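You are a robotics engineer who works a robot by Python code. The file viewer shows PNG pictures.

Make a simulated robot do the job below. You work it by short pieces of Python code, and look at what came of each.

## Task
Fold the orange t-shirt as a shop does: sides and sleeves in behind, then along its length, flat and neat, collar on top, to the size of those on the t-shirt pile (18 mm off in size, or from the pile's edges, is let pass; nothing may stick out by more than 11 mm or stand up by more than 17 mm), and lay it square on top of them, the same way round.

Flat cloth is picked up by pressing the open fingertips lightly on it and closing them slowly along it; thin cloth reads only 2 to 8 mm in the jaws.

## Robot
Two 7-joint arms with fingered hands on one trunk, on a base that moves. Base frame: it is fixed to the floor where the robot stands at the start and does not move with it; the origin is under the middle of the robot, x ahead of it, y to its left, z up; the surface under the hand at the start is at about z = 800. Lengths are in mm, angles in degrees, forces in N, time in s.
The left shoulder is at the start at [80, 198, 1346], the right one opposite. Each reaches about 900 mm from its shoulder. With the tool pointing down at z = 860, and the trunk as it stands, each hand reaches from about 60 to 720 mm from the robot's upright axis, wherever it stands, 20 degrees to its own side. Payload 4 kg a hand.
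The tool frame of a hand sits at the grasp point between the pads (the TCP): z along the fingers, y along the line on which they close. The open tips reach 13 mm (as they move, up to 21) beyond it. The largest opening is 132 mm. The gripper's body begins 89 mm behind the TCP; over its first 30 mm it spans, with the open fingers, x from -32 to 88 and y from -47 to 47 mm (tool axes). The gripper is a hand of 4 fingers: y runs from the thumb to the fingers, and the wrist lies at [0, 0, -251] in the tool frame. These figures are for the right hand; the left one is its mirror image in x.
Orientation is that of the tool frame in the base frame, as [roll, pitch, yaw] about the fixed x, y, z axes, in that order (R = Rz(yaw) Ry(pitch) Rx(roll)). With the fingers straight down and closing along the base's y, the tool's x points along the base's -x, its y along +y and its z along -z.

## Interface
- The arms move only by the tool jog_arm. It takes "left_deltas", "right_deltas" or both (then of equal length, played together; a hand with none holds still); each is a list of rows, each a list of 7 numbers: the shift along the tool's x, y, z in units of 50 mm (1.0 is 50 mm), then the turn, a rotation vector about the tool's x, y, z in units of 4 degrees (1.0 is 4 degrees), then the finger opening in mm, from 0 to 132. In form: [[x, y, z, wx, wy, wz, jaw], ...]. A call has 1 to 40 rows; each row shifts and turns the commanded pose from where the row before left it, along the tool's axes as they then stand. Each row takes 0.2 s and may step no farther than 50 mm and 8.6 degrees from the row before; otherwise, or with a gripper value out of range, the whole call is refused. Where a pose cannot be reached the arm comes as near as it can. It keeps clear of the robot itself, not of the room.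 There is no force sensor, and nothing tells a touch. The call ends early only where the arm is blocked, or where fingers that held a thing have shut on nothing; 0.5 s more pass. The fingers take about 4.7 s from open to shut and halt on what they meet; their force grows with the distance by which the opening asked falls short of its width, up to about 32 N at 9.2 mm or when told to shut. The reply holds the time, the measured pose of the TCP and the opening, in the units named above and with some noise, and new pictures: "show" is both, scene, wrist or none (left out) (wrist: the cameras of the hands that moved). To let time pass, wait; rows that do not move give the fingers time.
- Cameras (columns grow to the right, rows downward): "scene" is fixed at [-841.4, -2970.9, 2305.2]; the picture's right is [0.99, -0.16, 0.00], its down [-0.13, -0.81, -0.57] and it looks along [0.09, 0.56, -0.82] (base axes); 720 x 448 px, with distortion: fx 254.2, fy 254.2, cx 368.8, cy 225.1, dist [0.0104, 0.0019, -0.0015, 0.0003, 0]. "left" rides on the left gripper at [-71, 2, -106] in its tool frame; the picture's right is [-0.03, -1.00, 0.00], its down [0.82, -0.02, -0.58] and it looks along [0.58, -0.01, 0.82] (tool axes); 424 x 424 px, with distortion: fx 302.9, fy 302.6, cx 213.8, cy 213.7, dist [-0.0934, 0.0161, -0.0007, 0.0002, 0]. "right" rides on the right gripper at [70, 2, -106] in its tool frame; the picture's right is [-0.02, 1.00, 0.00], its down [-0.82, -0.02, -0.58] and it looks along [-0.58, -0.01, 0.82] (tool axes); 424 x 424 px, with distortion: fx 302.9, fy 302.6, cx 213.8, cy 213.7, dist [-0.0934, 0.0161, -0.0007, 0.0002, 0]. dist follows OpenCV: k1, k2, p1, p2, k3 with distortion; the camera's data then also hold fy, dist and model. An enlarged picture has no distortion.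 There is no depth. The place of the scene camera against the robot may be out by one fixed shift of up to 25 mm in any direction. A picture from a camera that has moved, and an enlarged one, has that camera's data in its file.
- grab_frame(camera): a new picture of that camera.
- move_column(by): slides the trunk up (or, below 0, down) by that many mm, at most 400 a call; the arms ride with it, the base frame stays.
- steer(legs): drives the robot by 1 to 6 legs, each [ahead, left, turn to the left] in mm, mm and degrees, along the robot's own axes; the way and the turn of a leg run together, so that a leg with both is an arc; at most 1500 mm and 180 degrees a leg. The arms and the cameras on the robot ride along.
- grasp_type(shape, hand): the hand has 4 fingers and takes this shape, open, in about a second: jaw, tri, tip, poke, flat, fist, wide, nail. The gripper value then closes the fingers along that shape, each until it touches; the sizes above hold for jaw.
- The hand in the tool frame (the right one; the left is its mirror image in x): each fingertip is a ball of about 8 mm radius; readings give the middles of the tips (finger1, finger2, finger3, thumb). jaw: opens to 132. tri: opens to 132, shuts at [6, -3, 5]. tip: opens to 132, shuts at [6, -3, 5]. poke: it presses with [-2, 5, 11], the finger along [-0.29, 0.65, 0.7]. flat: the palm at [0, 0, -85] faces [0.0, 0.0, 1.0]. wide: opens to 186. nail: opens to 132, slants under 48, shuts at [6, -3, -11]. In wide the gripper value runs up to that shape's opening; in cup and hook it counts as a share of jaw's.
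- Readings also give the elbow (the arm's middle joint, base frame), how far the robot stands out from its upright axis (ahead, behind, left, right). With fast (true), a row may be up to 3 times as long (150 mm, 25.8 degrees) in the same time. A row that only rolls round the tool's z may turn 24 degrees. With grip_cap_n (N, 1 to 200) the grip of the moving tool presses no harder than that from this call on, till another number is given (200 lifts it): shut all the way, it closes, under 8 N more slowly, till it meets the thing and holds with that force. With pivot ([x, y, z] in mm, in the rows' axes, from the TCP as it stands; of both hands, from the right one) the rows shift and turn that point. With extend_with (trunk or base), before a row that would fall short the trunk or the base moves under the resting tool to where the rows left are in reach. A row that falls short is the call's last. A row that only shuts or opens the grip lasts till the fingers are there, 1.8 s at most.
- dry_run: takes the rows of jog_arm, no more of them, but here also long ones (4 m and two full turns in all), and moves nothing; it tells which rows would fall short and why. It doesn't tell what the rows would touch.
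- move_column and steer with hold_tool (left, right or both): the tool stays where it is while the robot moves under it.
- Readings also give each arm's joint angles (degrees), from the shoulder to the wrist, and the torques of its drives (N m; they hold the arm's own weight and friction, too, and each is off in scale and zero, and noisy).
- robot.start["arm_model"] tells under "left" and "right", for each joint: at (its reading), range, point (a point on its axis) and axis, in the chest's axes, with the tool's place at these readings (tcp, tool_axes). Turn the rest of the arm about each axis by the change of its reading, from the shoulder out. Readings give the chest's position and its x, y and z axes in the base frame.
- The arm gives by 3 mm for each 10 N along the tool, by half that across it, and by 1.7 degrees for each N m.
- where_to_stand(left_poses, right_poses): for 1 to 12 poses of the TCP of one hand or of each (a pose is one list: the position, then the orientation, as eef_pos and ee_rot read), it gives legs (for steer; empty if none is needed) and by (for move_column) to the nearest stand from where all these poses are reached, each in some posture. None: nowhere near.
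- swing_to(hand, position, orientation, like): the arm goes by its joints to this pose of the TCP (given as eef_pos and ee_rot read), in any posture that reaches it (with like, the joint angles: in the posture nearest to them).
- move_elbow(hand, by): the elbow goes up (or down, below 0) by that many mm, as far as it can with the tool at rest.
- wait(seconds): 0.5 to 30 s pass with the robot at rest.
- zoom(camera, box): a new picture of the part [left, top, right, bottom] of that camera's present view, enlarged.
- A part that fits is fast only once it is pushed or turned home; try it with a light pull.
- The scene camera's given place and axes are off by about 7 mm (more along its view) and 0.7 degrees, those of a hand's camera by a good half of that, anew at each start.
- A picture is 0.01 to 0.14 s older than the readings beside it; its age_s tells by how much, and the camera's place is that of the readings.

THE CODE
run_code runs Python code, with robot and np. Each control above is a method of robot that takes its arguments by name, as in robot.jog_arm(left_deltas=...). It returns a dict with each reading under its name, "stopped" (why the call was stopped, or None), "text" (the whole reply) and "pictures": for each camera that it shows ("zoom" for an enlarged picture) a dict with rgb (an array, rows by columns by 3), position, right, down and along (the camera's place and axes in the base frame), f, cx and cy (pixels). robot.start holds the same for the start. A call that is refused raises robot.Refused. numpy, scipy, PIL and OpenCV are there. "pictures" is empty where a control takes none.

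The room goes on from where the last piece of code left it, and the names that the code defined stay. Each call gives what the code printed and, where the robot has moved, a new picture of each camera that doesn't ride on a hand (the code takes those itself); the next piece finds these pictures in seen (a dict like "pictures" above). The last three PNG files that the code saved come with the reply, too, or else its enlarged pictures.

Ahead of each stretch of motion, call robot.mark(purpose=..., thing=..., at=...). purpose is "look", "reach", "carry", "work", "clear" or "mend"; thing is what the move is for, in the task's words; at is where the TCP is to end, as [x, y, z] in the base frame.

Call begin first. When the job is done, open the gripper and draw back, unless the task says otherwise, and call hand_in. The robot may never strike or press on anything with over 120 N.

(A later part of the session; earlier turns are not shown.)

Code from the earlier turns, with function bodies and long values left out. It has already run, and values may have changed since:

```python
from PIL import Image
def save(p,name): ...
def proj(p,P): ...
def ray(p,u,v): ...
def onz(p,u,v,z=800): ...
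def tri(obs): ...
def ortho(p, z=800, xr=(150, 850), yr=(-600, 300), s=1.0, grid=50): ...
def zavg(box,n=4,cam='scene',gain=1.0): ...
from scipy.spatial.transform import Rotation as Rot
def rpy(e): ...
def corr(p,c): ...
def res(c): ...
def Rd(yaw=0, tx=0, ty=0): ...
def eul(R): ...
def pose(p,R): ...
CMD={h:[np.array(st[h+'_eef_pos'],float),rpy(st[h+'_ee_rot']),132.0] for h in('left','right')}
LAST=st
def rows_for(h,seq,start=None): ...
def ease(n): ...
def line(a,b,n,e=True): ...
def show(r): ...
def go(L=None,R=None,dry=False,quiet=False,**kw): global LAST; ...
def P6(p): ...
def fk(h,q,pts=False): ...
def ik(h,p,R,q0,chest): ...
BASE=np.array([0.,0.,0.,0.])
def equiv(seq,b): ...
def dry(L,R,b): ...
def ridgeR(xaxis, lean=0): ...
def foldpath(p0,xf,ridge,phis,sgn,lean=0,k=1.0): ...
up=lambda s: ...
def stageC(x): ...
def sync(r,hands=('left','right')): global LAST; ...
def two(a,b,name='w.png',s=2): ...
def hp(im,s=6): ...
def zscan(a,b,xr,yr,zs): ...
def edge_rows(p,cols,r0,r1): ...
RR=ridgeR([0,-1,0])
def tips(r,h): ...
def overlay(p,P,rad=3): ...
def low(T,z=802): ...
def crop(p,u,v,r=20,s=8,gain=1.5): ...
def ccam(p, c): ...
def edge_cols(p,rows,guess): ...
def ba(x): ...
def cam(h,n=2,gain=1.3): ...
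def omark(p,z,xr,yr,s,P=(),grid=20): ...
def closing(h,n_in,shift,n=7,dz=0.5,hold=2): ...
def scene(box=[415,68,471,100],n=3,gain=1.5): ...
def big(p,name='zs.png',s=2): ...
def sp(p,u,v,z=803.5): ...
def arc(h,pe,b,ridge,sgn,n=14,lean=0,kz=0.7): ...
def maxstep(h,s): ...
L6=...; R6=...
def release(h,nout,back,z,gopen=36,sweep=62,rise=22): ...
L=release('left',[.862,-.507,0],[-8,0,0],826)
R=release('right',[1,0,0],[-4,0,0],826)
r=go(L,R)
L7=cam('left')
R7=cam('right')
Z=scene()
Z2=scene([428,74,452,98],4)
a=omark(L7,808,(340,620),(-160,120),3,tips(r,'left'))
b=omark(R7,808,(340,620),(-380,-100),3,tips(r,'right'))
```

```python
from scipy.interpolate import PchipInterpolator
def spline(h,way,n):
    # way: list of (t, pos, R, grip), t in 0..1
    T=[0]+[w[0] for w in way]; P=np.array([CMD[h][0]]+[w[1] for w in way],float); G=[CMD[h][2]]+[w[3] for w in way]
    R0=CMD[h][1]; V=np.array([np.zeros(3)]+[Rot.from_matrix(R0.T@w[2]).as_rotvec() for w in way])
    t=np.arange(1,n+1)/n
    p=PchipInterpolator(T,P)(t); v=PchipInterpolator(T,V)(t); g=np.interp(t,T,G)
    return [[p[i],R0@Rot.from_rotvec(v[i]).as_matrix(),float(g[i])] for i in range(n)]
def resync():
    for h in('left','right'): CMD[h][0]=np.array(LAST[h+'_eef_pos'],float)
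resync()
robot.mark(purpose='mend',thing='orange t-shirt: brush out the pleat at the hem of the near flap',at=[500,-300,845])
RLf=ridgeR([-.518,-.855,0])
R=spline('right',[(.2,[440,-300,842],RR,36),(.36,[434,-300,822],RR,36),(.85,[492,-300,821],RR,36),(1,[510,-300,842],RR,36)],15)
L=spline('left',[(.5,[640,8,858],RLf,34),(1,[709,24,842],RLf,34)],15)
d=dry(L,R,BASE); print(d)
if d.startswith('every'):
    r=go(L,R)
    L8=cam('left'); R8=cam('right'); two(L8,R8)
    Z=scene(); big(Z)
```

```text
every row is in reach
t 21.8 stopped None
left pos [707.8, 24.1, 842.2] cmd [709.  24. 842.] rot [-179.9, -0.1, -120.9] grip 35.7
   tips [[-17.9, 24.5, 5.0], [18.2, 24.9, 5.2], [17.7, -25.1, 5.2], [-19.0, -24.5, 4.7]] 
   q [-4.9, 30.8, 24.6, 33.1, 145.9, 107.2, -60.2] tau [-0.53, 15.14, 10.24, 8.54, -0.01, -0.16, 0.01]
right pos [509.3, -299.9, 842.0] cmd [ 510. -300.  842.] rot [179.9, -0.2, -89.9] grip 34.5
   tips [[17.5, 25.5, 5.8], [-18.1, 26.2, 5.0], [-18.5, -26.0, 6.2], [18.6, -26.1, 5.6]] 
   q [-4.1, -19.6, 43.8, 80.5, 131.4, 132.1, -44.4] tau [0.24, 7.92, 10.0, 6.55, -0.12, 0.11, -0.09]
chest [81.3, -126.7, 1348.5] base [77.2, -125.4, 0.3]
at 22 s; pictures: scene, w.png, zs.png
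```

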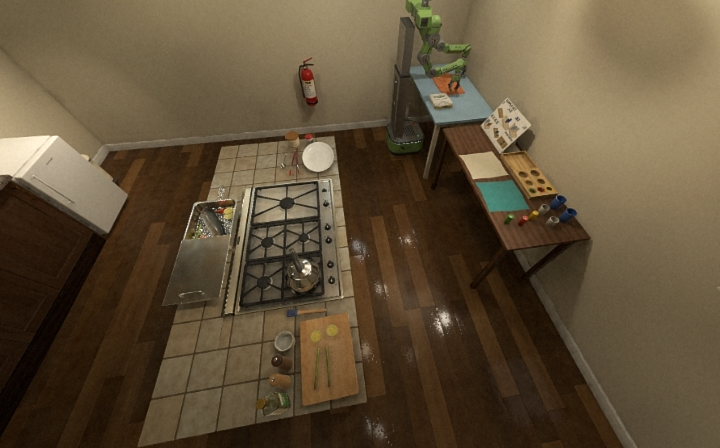

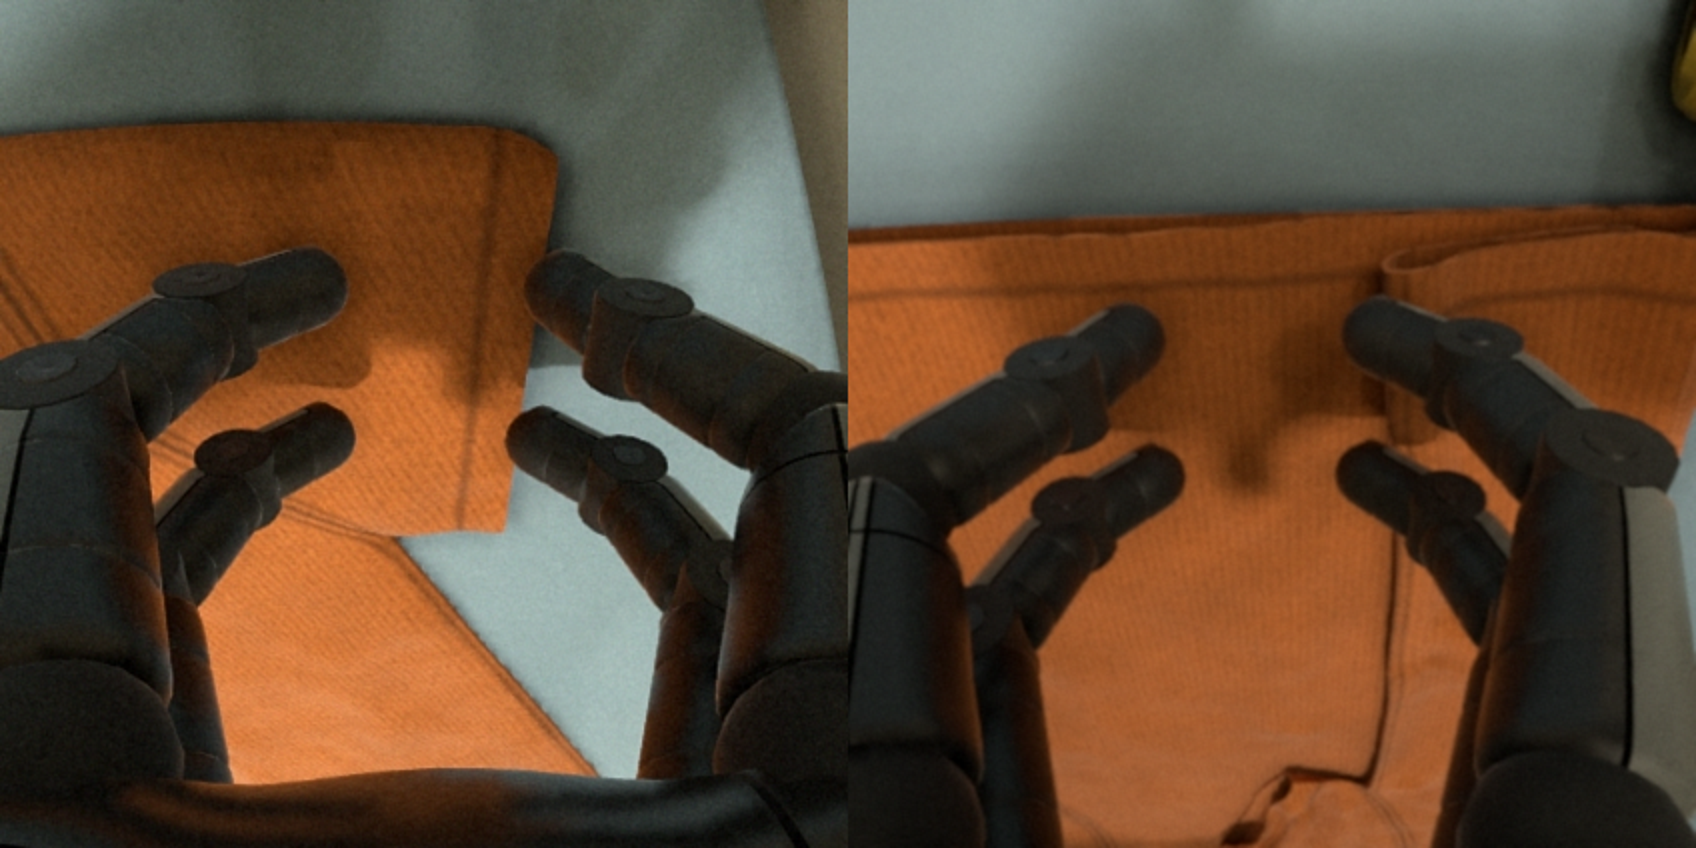

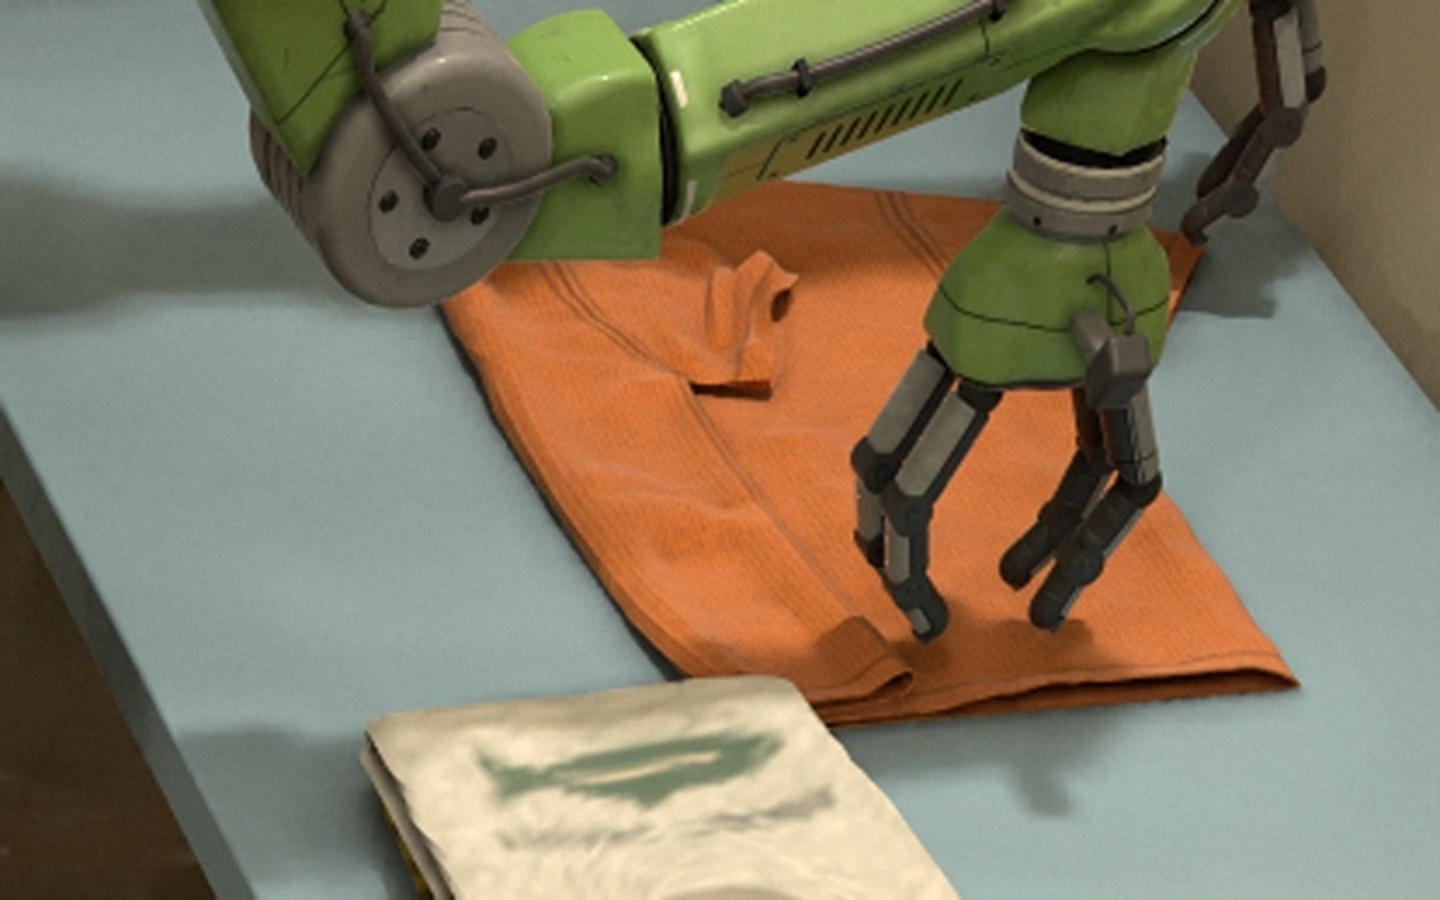

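```python
Image.fromarray(ortho(Z,z=807,xr=(300,780),yr=(-400,220),s=1.8,grid=20)).save('os.png')
a=omark(L8,805,(540,820),(-160,120),3,tips(r,'left')); b=omark(R8,808,(340,620),(-380,-100),3,tips(r,'right'))
Image.fromarray(np.hstack([a,b])).save('o2.png')
Z2=scene([428,74,452,98],4); big(Z2)
```

```text
at 22 s; pictures: os.png, o2.png, zs.png
```

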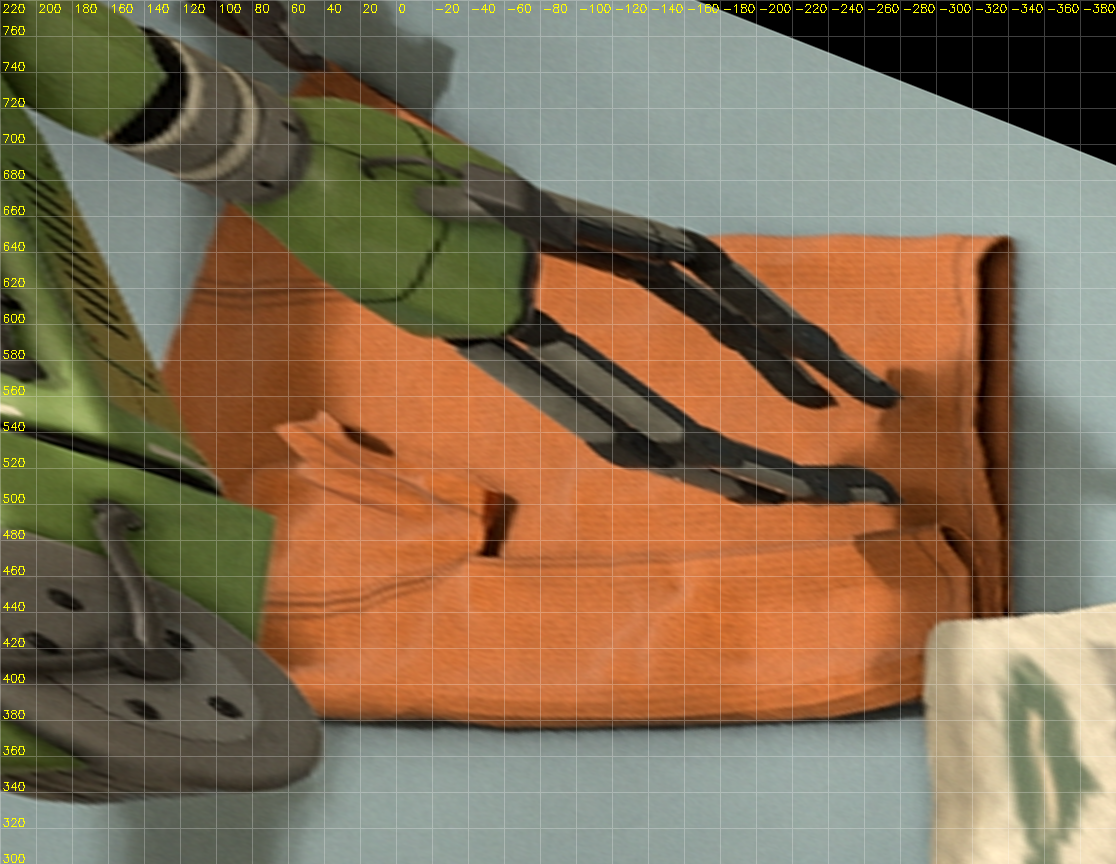

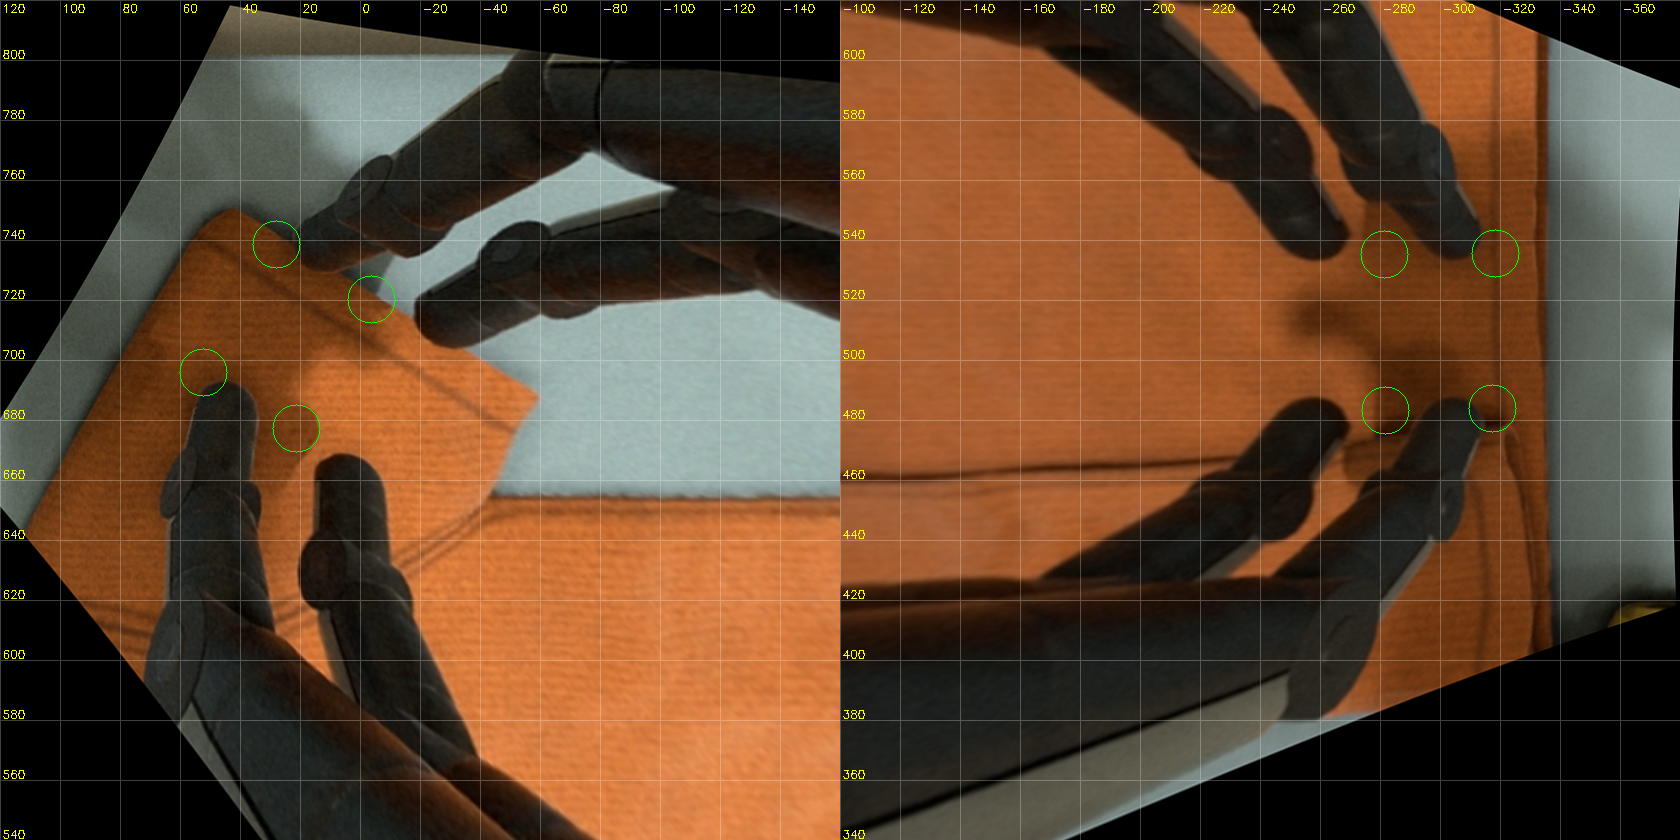

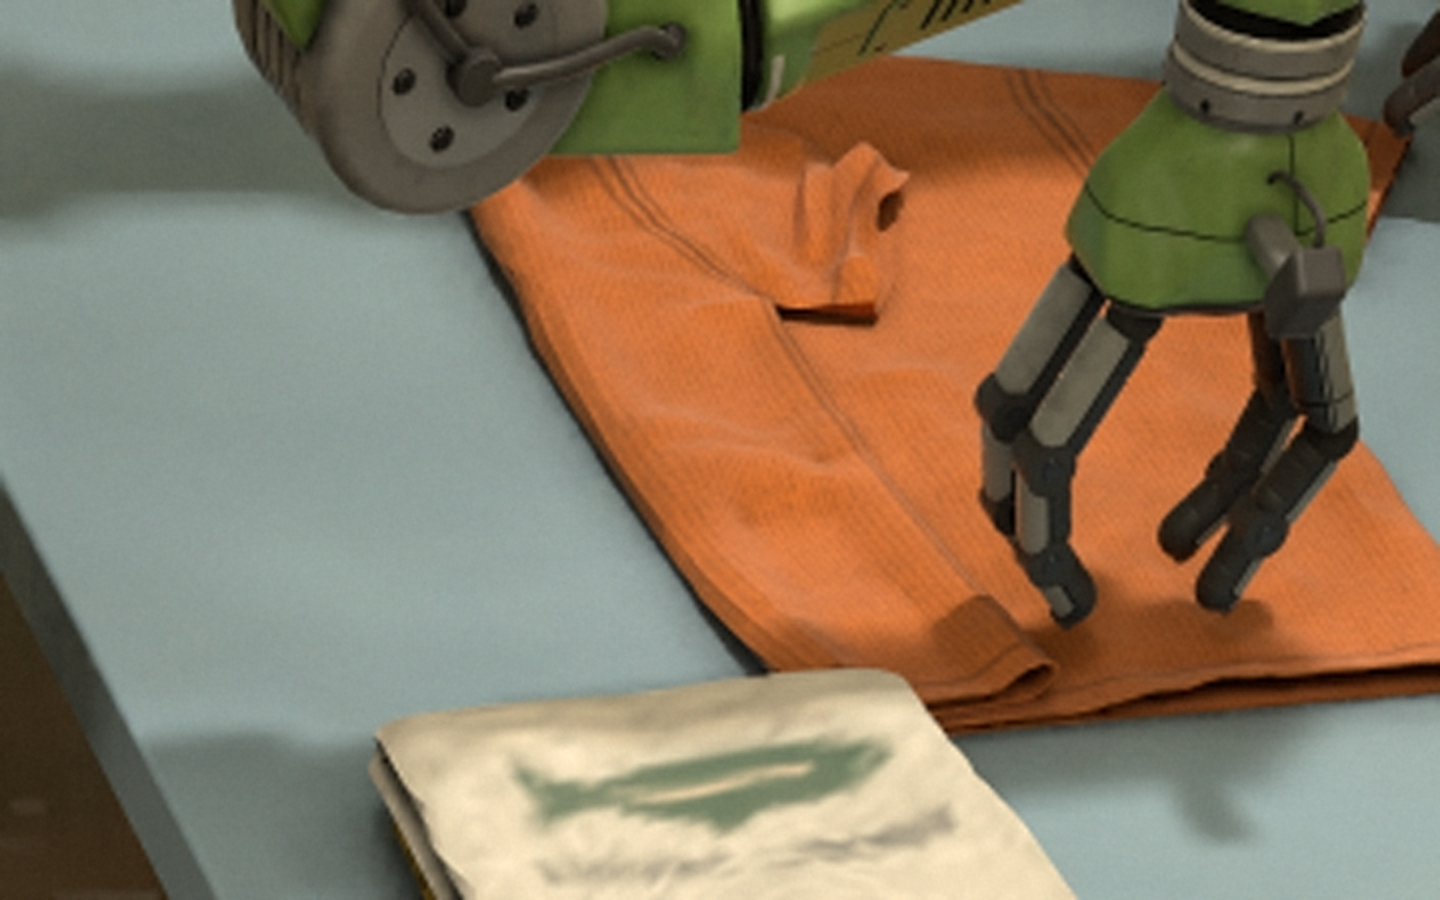

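```python
resync()
robot.mark(purpose='reach',thing='orange t-shirt, far sleeve and hem corner',at=[711,23,814])
R=spline('right',[(.6,[626,-302,840],RR,30),(.72,[632.5,-302,832],RR,30),(1,[633,-302,813.5],RR,30)],11)
L=spline('left',[(.5,[710,23,838],RLf,31),(1,[711,22.5,813.5],RLf,31)],11)
d=dry(L,R,BASE); print(d)
if d.startswith('every'):
    r=go(L,R)
    L9=cam('left'); R9=cam('right'); two(L9,R9)
    a=omark(L9,804,(620,800),(-80,100),4,tips(r,'left')); b=omark(R9,804,(540,720),(-380,-200),4,tips(r,'right'))
    Image.fromarray(np.hstack([a,b])).save('o2.png')
```

```text
every row is in reach
t 24.5 stopped None
left pos [712.2, 22.4, 815.7] cmd [711.   22.5 813.5] rot [-179.9, 0.0, -121.0] grip 32.4
   tips [[-17.9, 22.8, 4.9], [18.0, 23.2, 5.2], [18.1, -24.2, 5.7], [-18.9, -23.8, 5.6]] 
   q [-5.0, 36.3, 16.9, 29.6, 149.5, 99.4, -56.5] tau [0.21, 14.73, 8.41, 5.26, 0.09, -0.02, 0.05]
right pos [633.2, -301.8, 815.7] cmd [ 633.  -302.   813.5] rot [179.9, -0.2, -89.8] grip 29.7
   tips [[17.9, 23.3, 5.0], [-17.6, 23.3, 5.5], [-18.3, -22.6, 4.0], [18.2, -23.1, 4.9]] 
   q [-2.8, 11.3, 27.8, 56.0, 140.6, 116.9, -36.5] tau [0.07, 12.32, 9.81, 5.49, 0.15, -0.13, -0.02]
chest [80.5, -126.7, 1348.7] base [77.2, -125.4, 0.3]
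at 25 s; pictures: scene, w.png, o2.png
```

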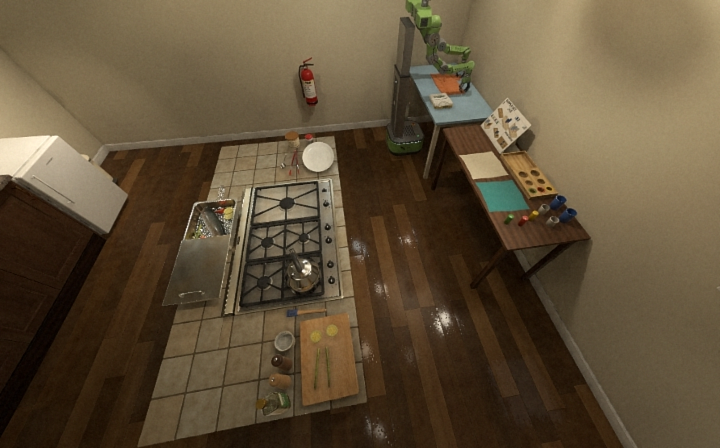

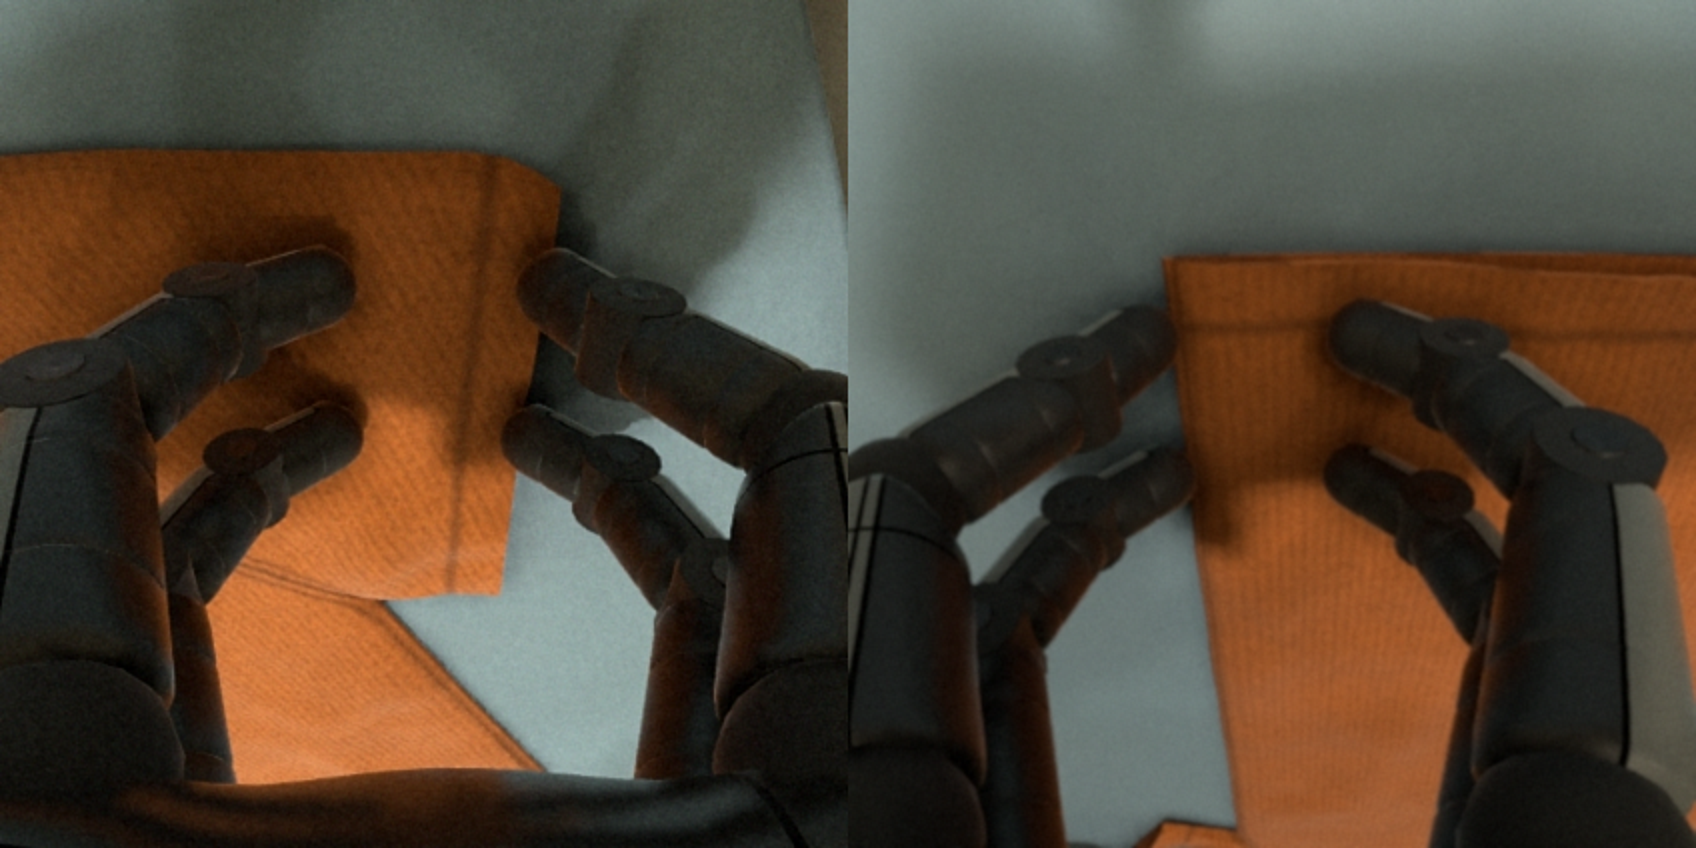

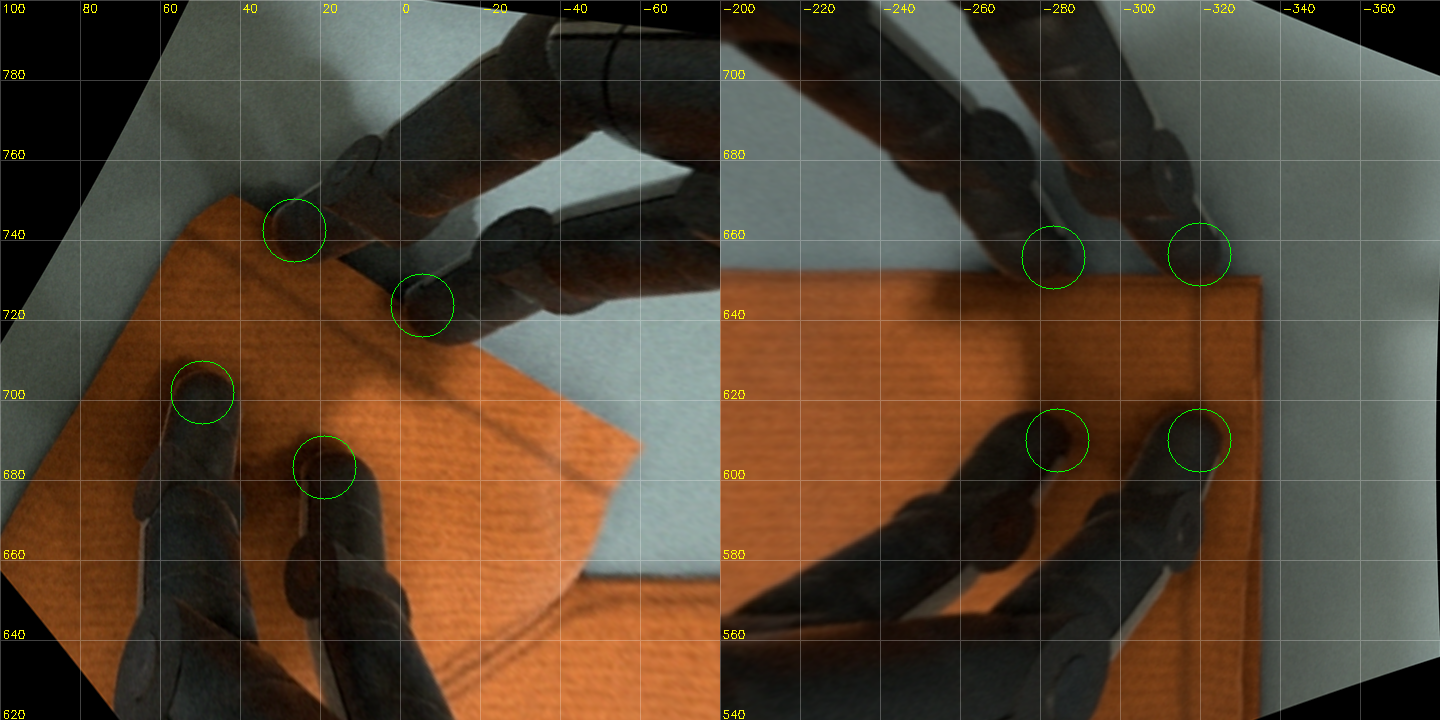

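```python
robot.mark(purpose='work',thing='orange t-shirt: pinch the far side and fold it in',at=[465,28,828])
r=go(closing('left',np.array([-.855,.518,0]),16,n=6),closing('right',np.array([-1.,0,0]),15,n=6))
L10=cam('left'); R10=cam('right'); two(L10,R10)
Z=scene(); big(Z)
Image.fromarray(ortho(Z,z=807,xr=(300,780),yr=(-400,220),s=1.8,grid=20)).save('os.png')
```

```text
t 27.2 stopped None
left pos [698.3, 30.2, 813.8] cmd [697.3  30.8 814. ] rot [-179.9, 0.0, -120.9] grip 15.0
   tips [[-18.4, 5.5, 0.4], [17.9, 6.9, 1.8], [17.3, -8.2, 0.8], [-18.7, -9.1, 2.1]] 
   q [-4.3, 29.6, 22.1, 33.9, 147.9, 103.0, -58.8] tau [0.06, 14.55, 9.88, 7.78, -0.13, 0.05, 0.05]
right pos [617.8, -301.9, 814.5] cmd [ 618. -302.  814.] rot [179.9, -0.2, -89.9] grip 12.9
   tips [[17.6, 7.8, 1.0], [-18.5, 8.5, 2.5], [-17.6, -7.7, 1.8], [18.1, -7.3, 1.9]] 
   q [-2.9, 7.0, 29.9, 59.5, 139.6, 118.7, -37.4] tau [0.82, 12.29, 10.66, 7.1, -0.15, 0.15, -0.04]
chest [82.2, -126.6, 1348.5] base [77.2, -125.4, 0.3]
at 27 s; pictures: scene, w.png, zs.png, os.png
```

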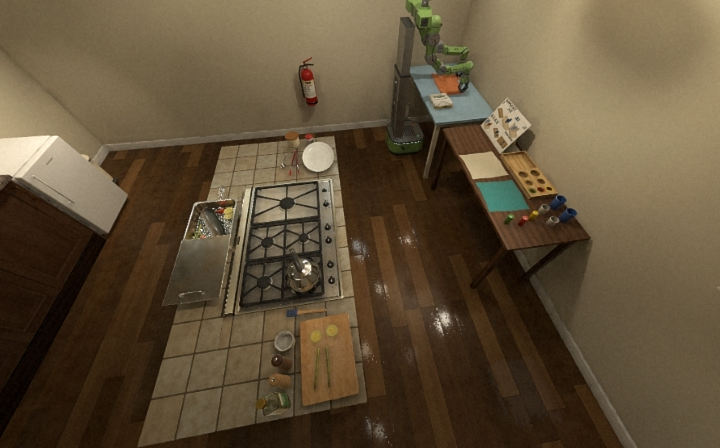

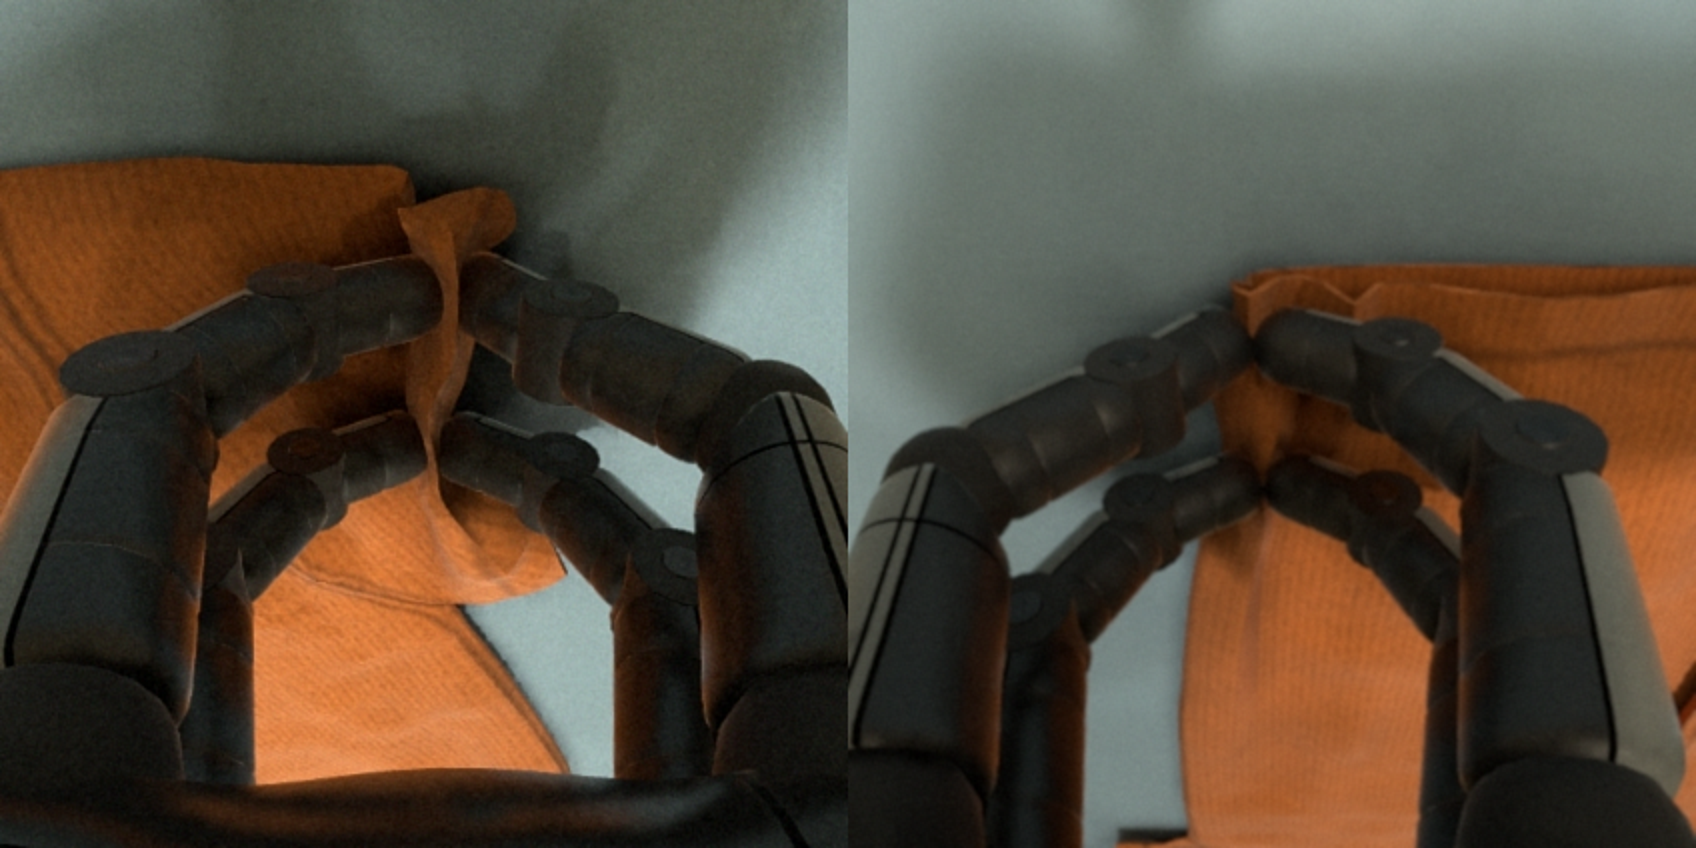

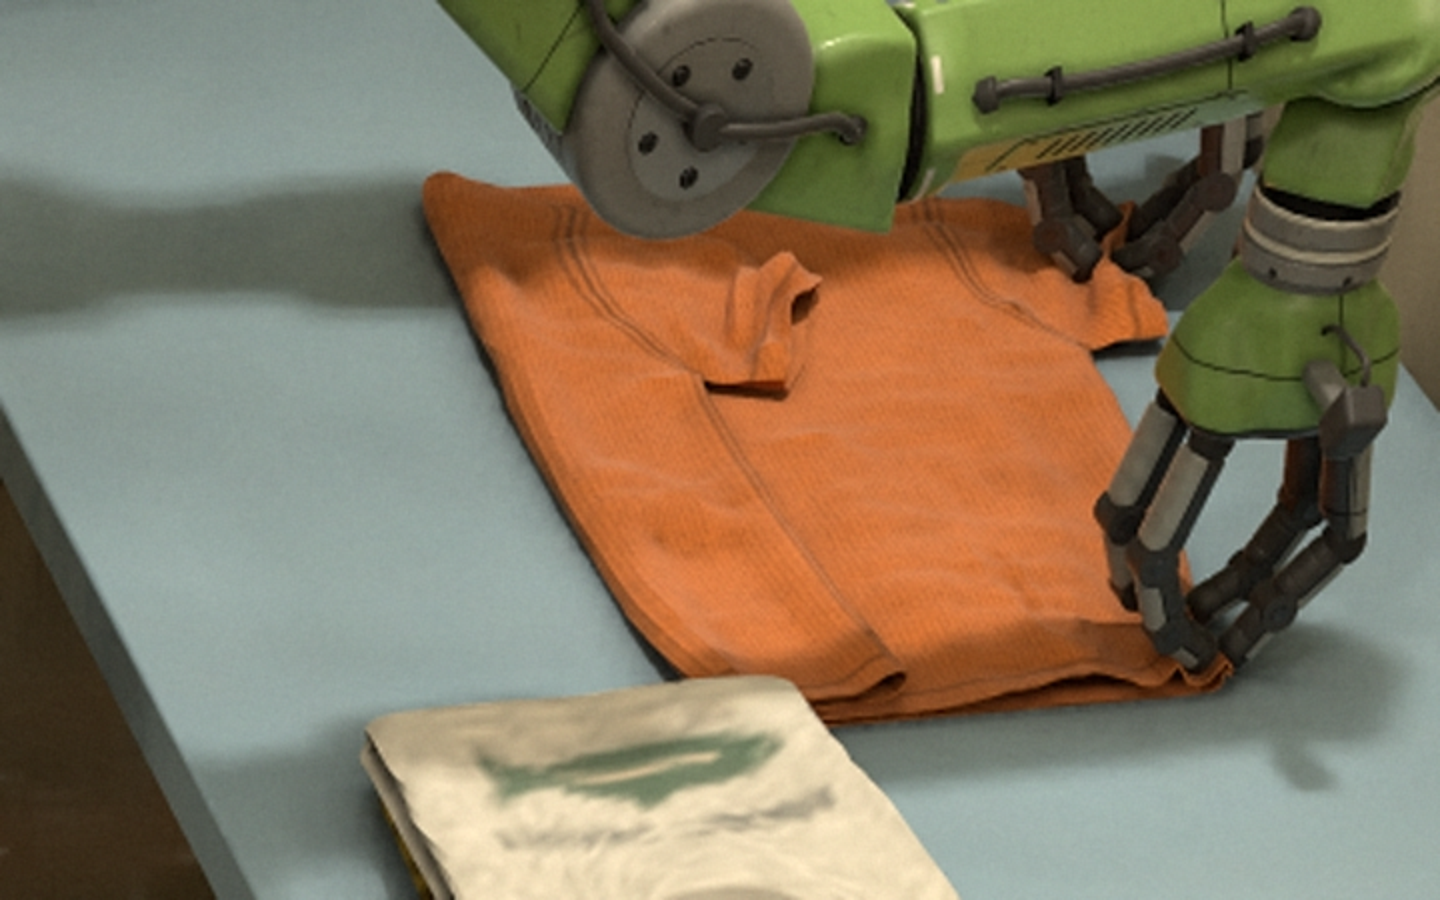

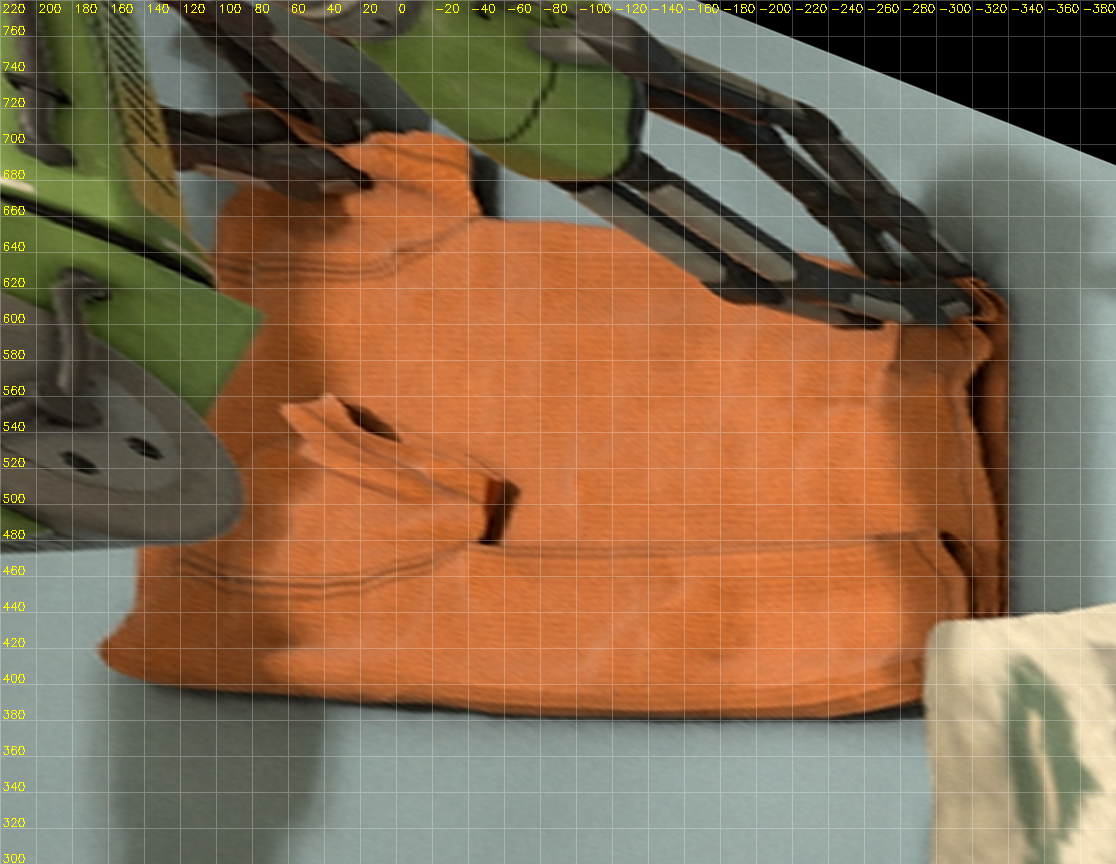

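```python
L=arc('left',[498,44,832],84,[-.518,-.855,0],-1,16); R=arc('right',[552,-300,829],30,[0,-1,0],-1,16)
for s_,a_ in((L,-5),(R,-3)):
    for w,t in zip(s_,ease(16)): w[1]=Rot.from_euler('z',a_*t,degrees=True).as_matrix()@w[1]
print(maxstep('left',L),maxstep('right',R)); d=dry(L,R,BASE); print(d)
if d.startswith('every'):
    r=go(L[:8],R[:8])
    La=cam('left'); Ra=cam('right'); two(La,Ra)
    Z=scene(); big(Z)
```

```text
(np.float64(25.17859909324302), np.float64(8.217142915380542)) (np.float64(8.487883340709903), np.float64(0.2400677415120963))
every row is in reach
t 29.5 stopped None
left pos [597.8, 36.8, 907.2] cmd [597.7  37.4 907. ] rot [-179.8, 22.7, -92.4] grip 14.7
   tips [[-18.4, 5.5, 0.4], [17.9, 6.9, 1.8], [17.3, -8.2, 0.8], [-18.7, -9.1, 2.1]] 
   q [-16.8, -1.9, 52.6, 53.2, 104.2, 138.1, -44.6] tau [0.68, 10.77, 9.46, 7.57, -0.43, -0.2, 0.02]
right pos [583.8, -301.5, 852.9] cmd [ 585.  -301.   851.5] rot [180.0, -0.1, -91.4] grip 12.9
   tips [[17.6, 7.8, 1.0], [-18.1, 8.5, 1.6], [-17.6, -7.7, 1.8], [18.1, -7.3, 1.9]] 
   q [-3.2, -3.2, 39.6, 67.5, 132.5, 130.6, -42.9] tau [0.59, 11.38, 10.32, 6.87, -0.08, -0.06, -0.09]
chest [80.5, -126.8, 1348.5] base [77.2, -125.4, 0.3]
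at 30 s; pictures: scene, w.png, zs.png
```

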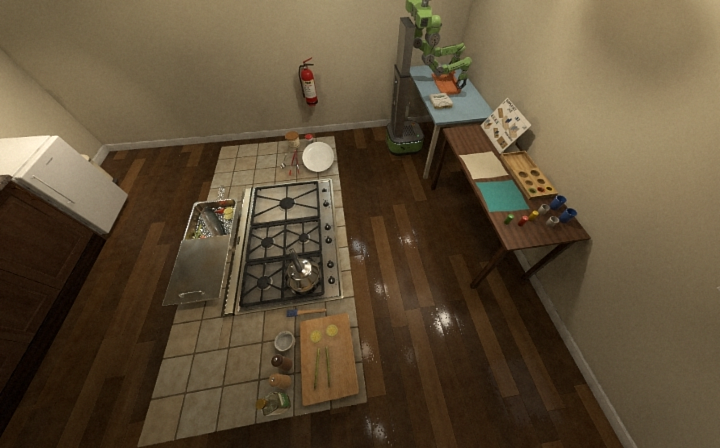

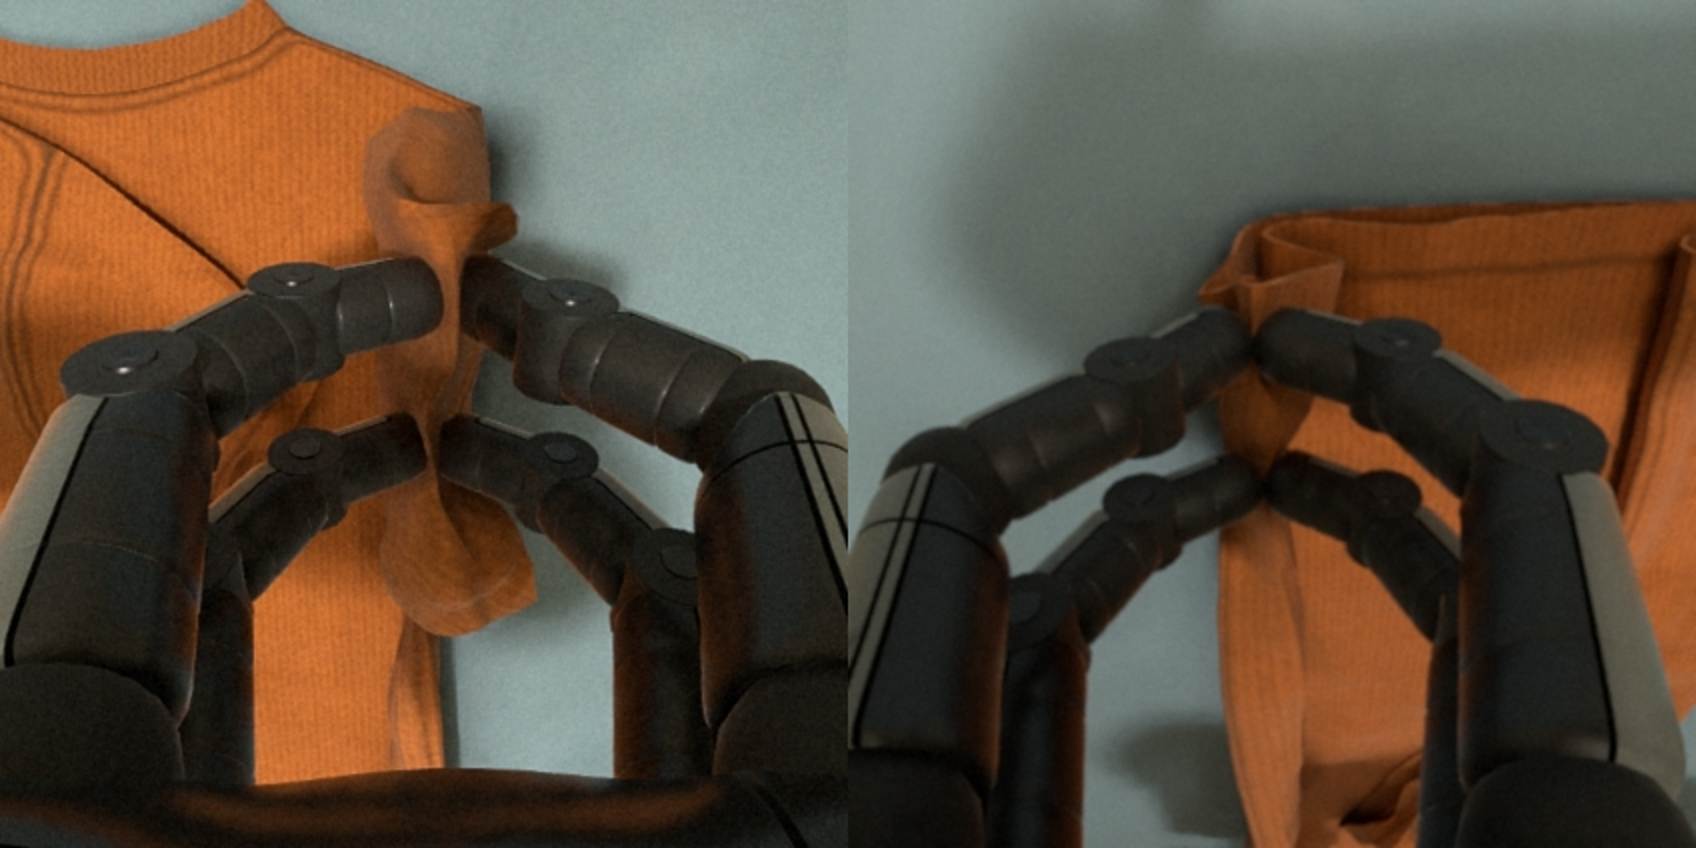

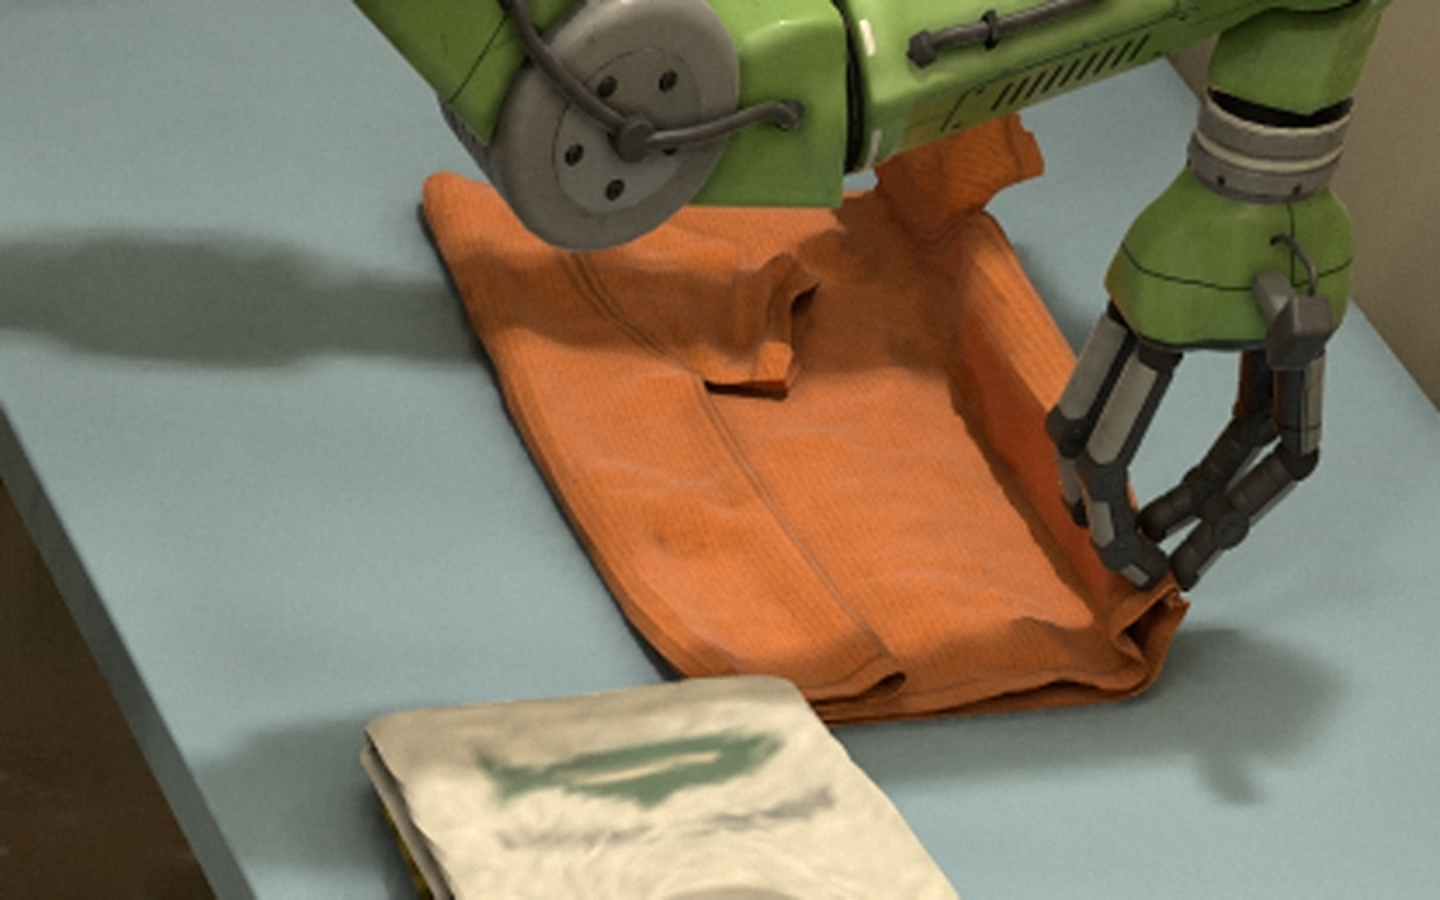

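```python
r=go(L[8:],R[8:])
Lb=cam('left'); Rb=cam('right'); two(Lb,Rb)
Z=scene(); big(Z)
a=omark(Lb,808,(360,640),(-120,160),2.5,tips(r,'left')); b=omark(Rb,808,(360,640),(-380,-100),2.5,tips(r,'right'))
Image.fromarray(np.vstack([np.hstack([a,b]),ortho(Z,z=808,xr=(360,640),yr=(-380,180),s=2.5,grid=20)])).save('o2.png')
```

```text
t 32.1 stopped None
left pos [497.9, 43.6, 831.1] cmd [498.  44. 832.] rot [-180.0, -0.3, -63.9] grip 14.1
   tips [[-17.6, 5.7, 1.0], [17.9, 6.9, 1.8], [17.3, -8.2, 0.8], [-18.4, -7.9, 1.4]] 
   q [-4.5, -19.6, 39.0, 84.7, 132.8, 130.6, -16.8] tau [0.56, 6.24, 8.23, 8.38, -0.1, -0.14, 0.06]
right pos [551.3, -300.3, 829.9] cmd [ 552. -300.  829.] rot [179.9, -0.1, -92.9] grip 12.9
   tips [[17.6, 7.8, 1.0], [-18.1, 8.5, 1.6], [-17.6, -7.7, 1.8], [18.1, -7.3, 1.9]] 
   q [-3.5, -9.2, 38.4, 72.8, 134.3, 127.8, -39.2] tau [0.2, 9.26, 10.79, 7.48, -0.15, -0.05, 0.0]
chest [80.5, -126.5, 1348.5] base [77.2, -125.4, 0.3]
at 32 s; pictures: scene, w.png, zs.png, o2.png
```

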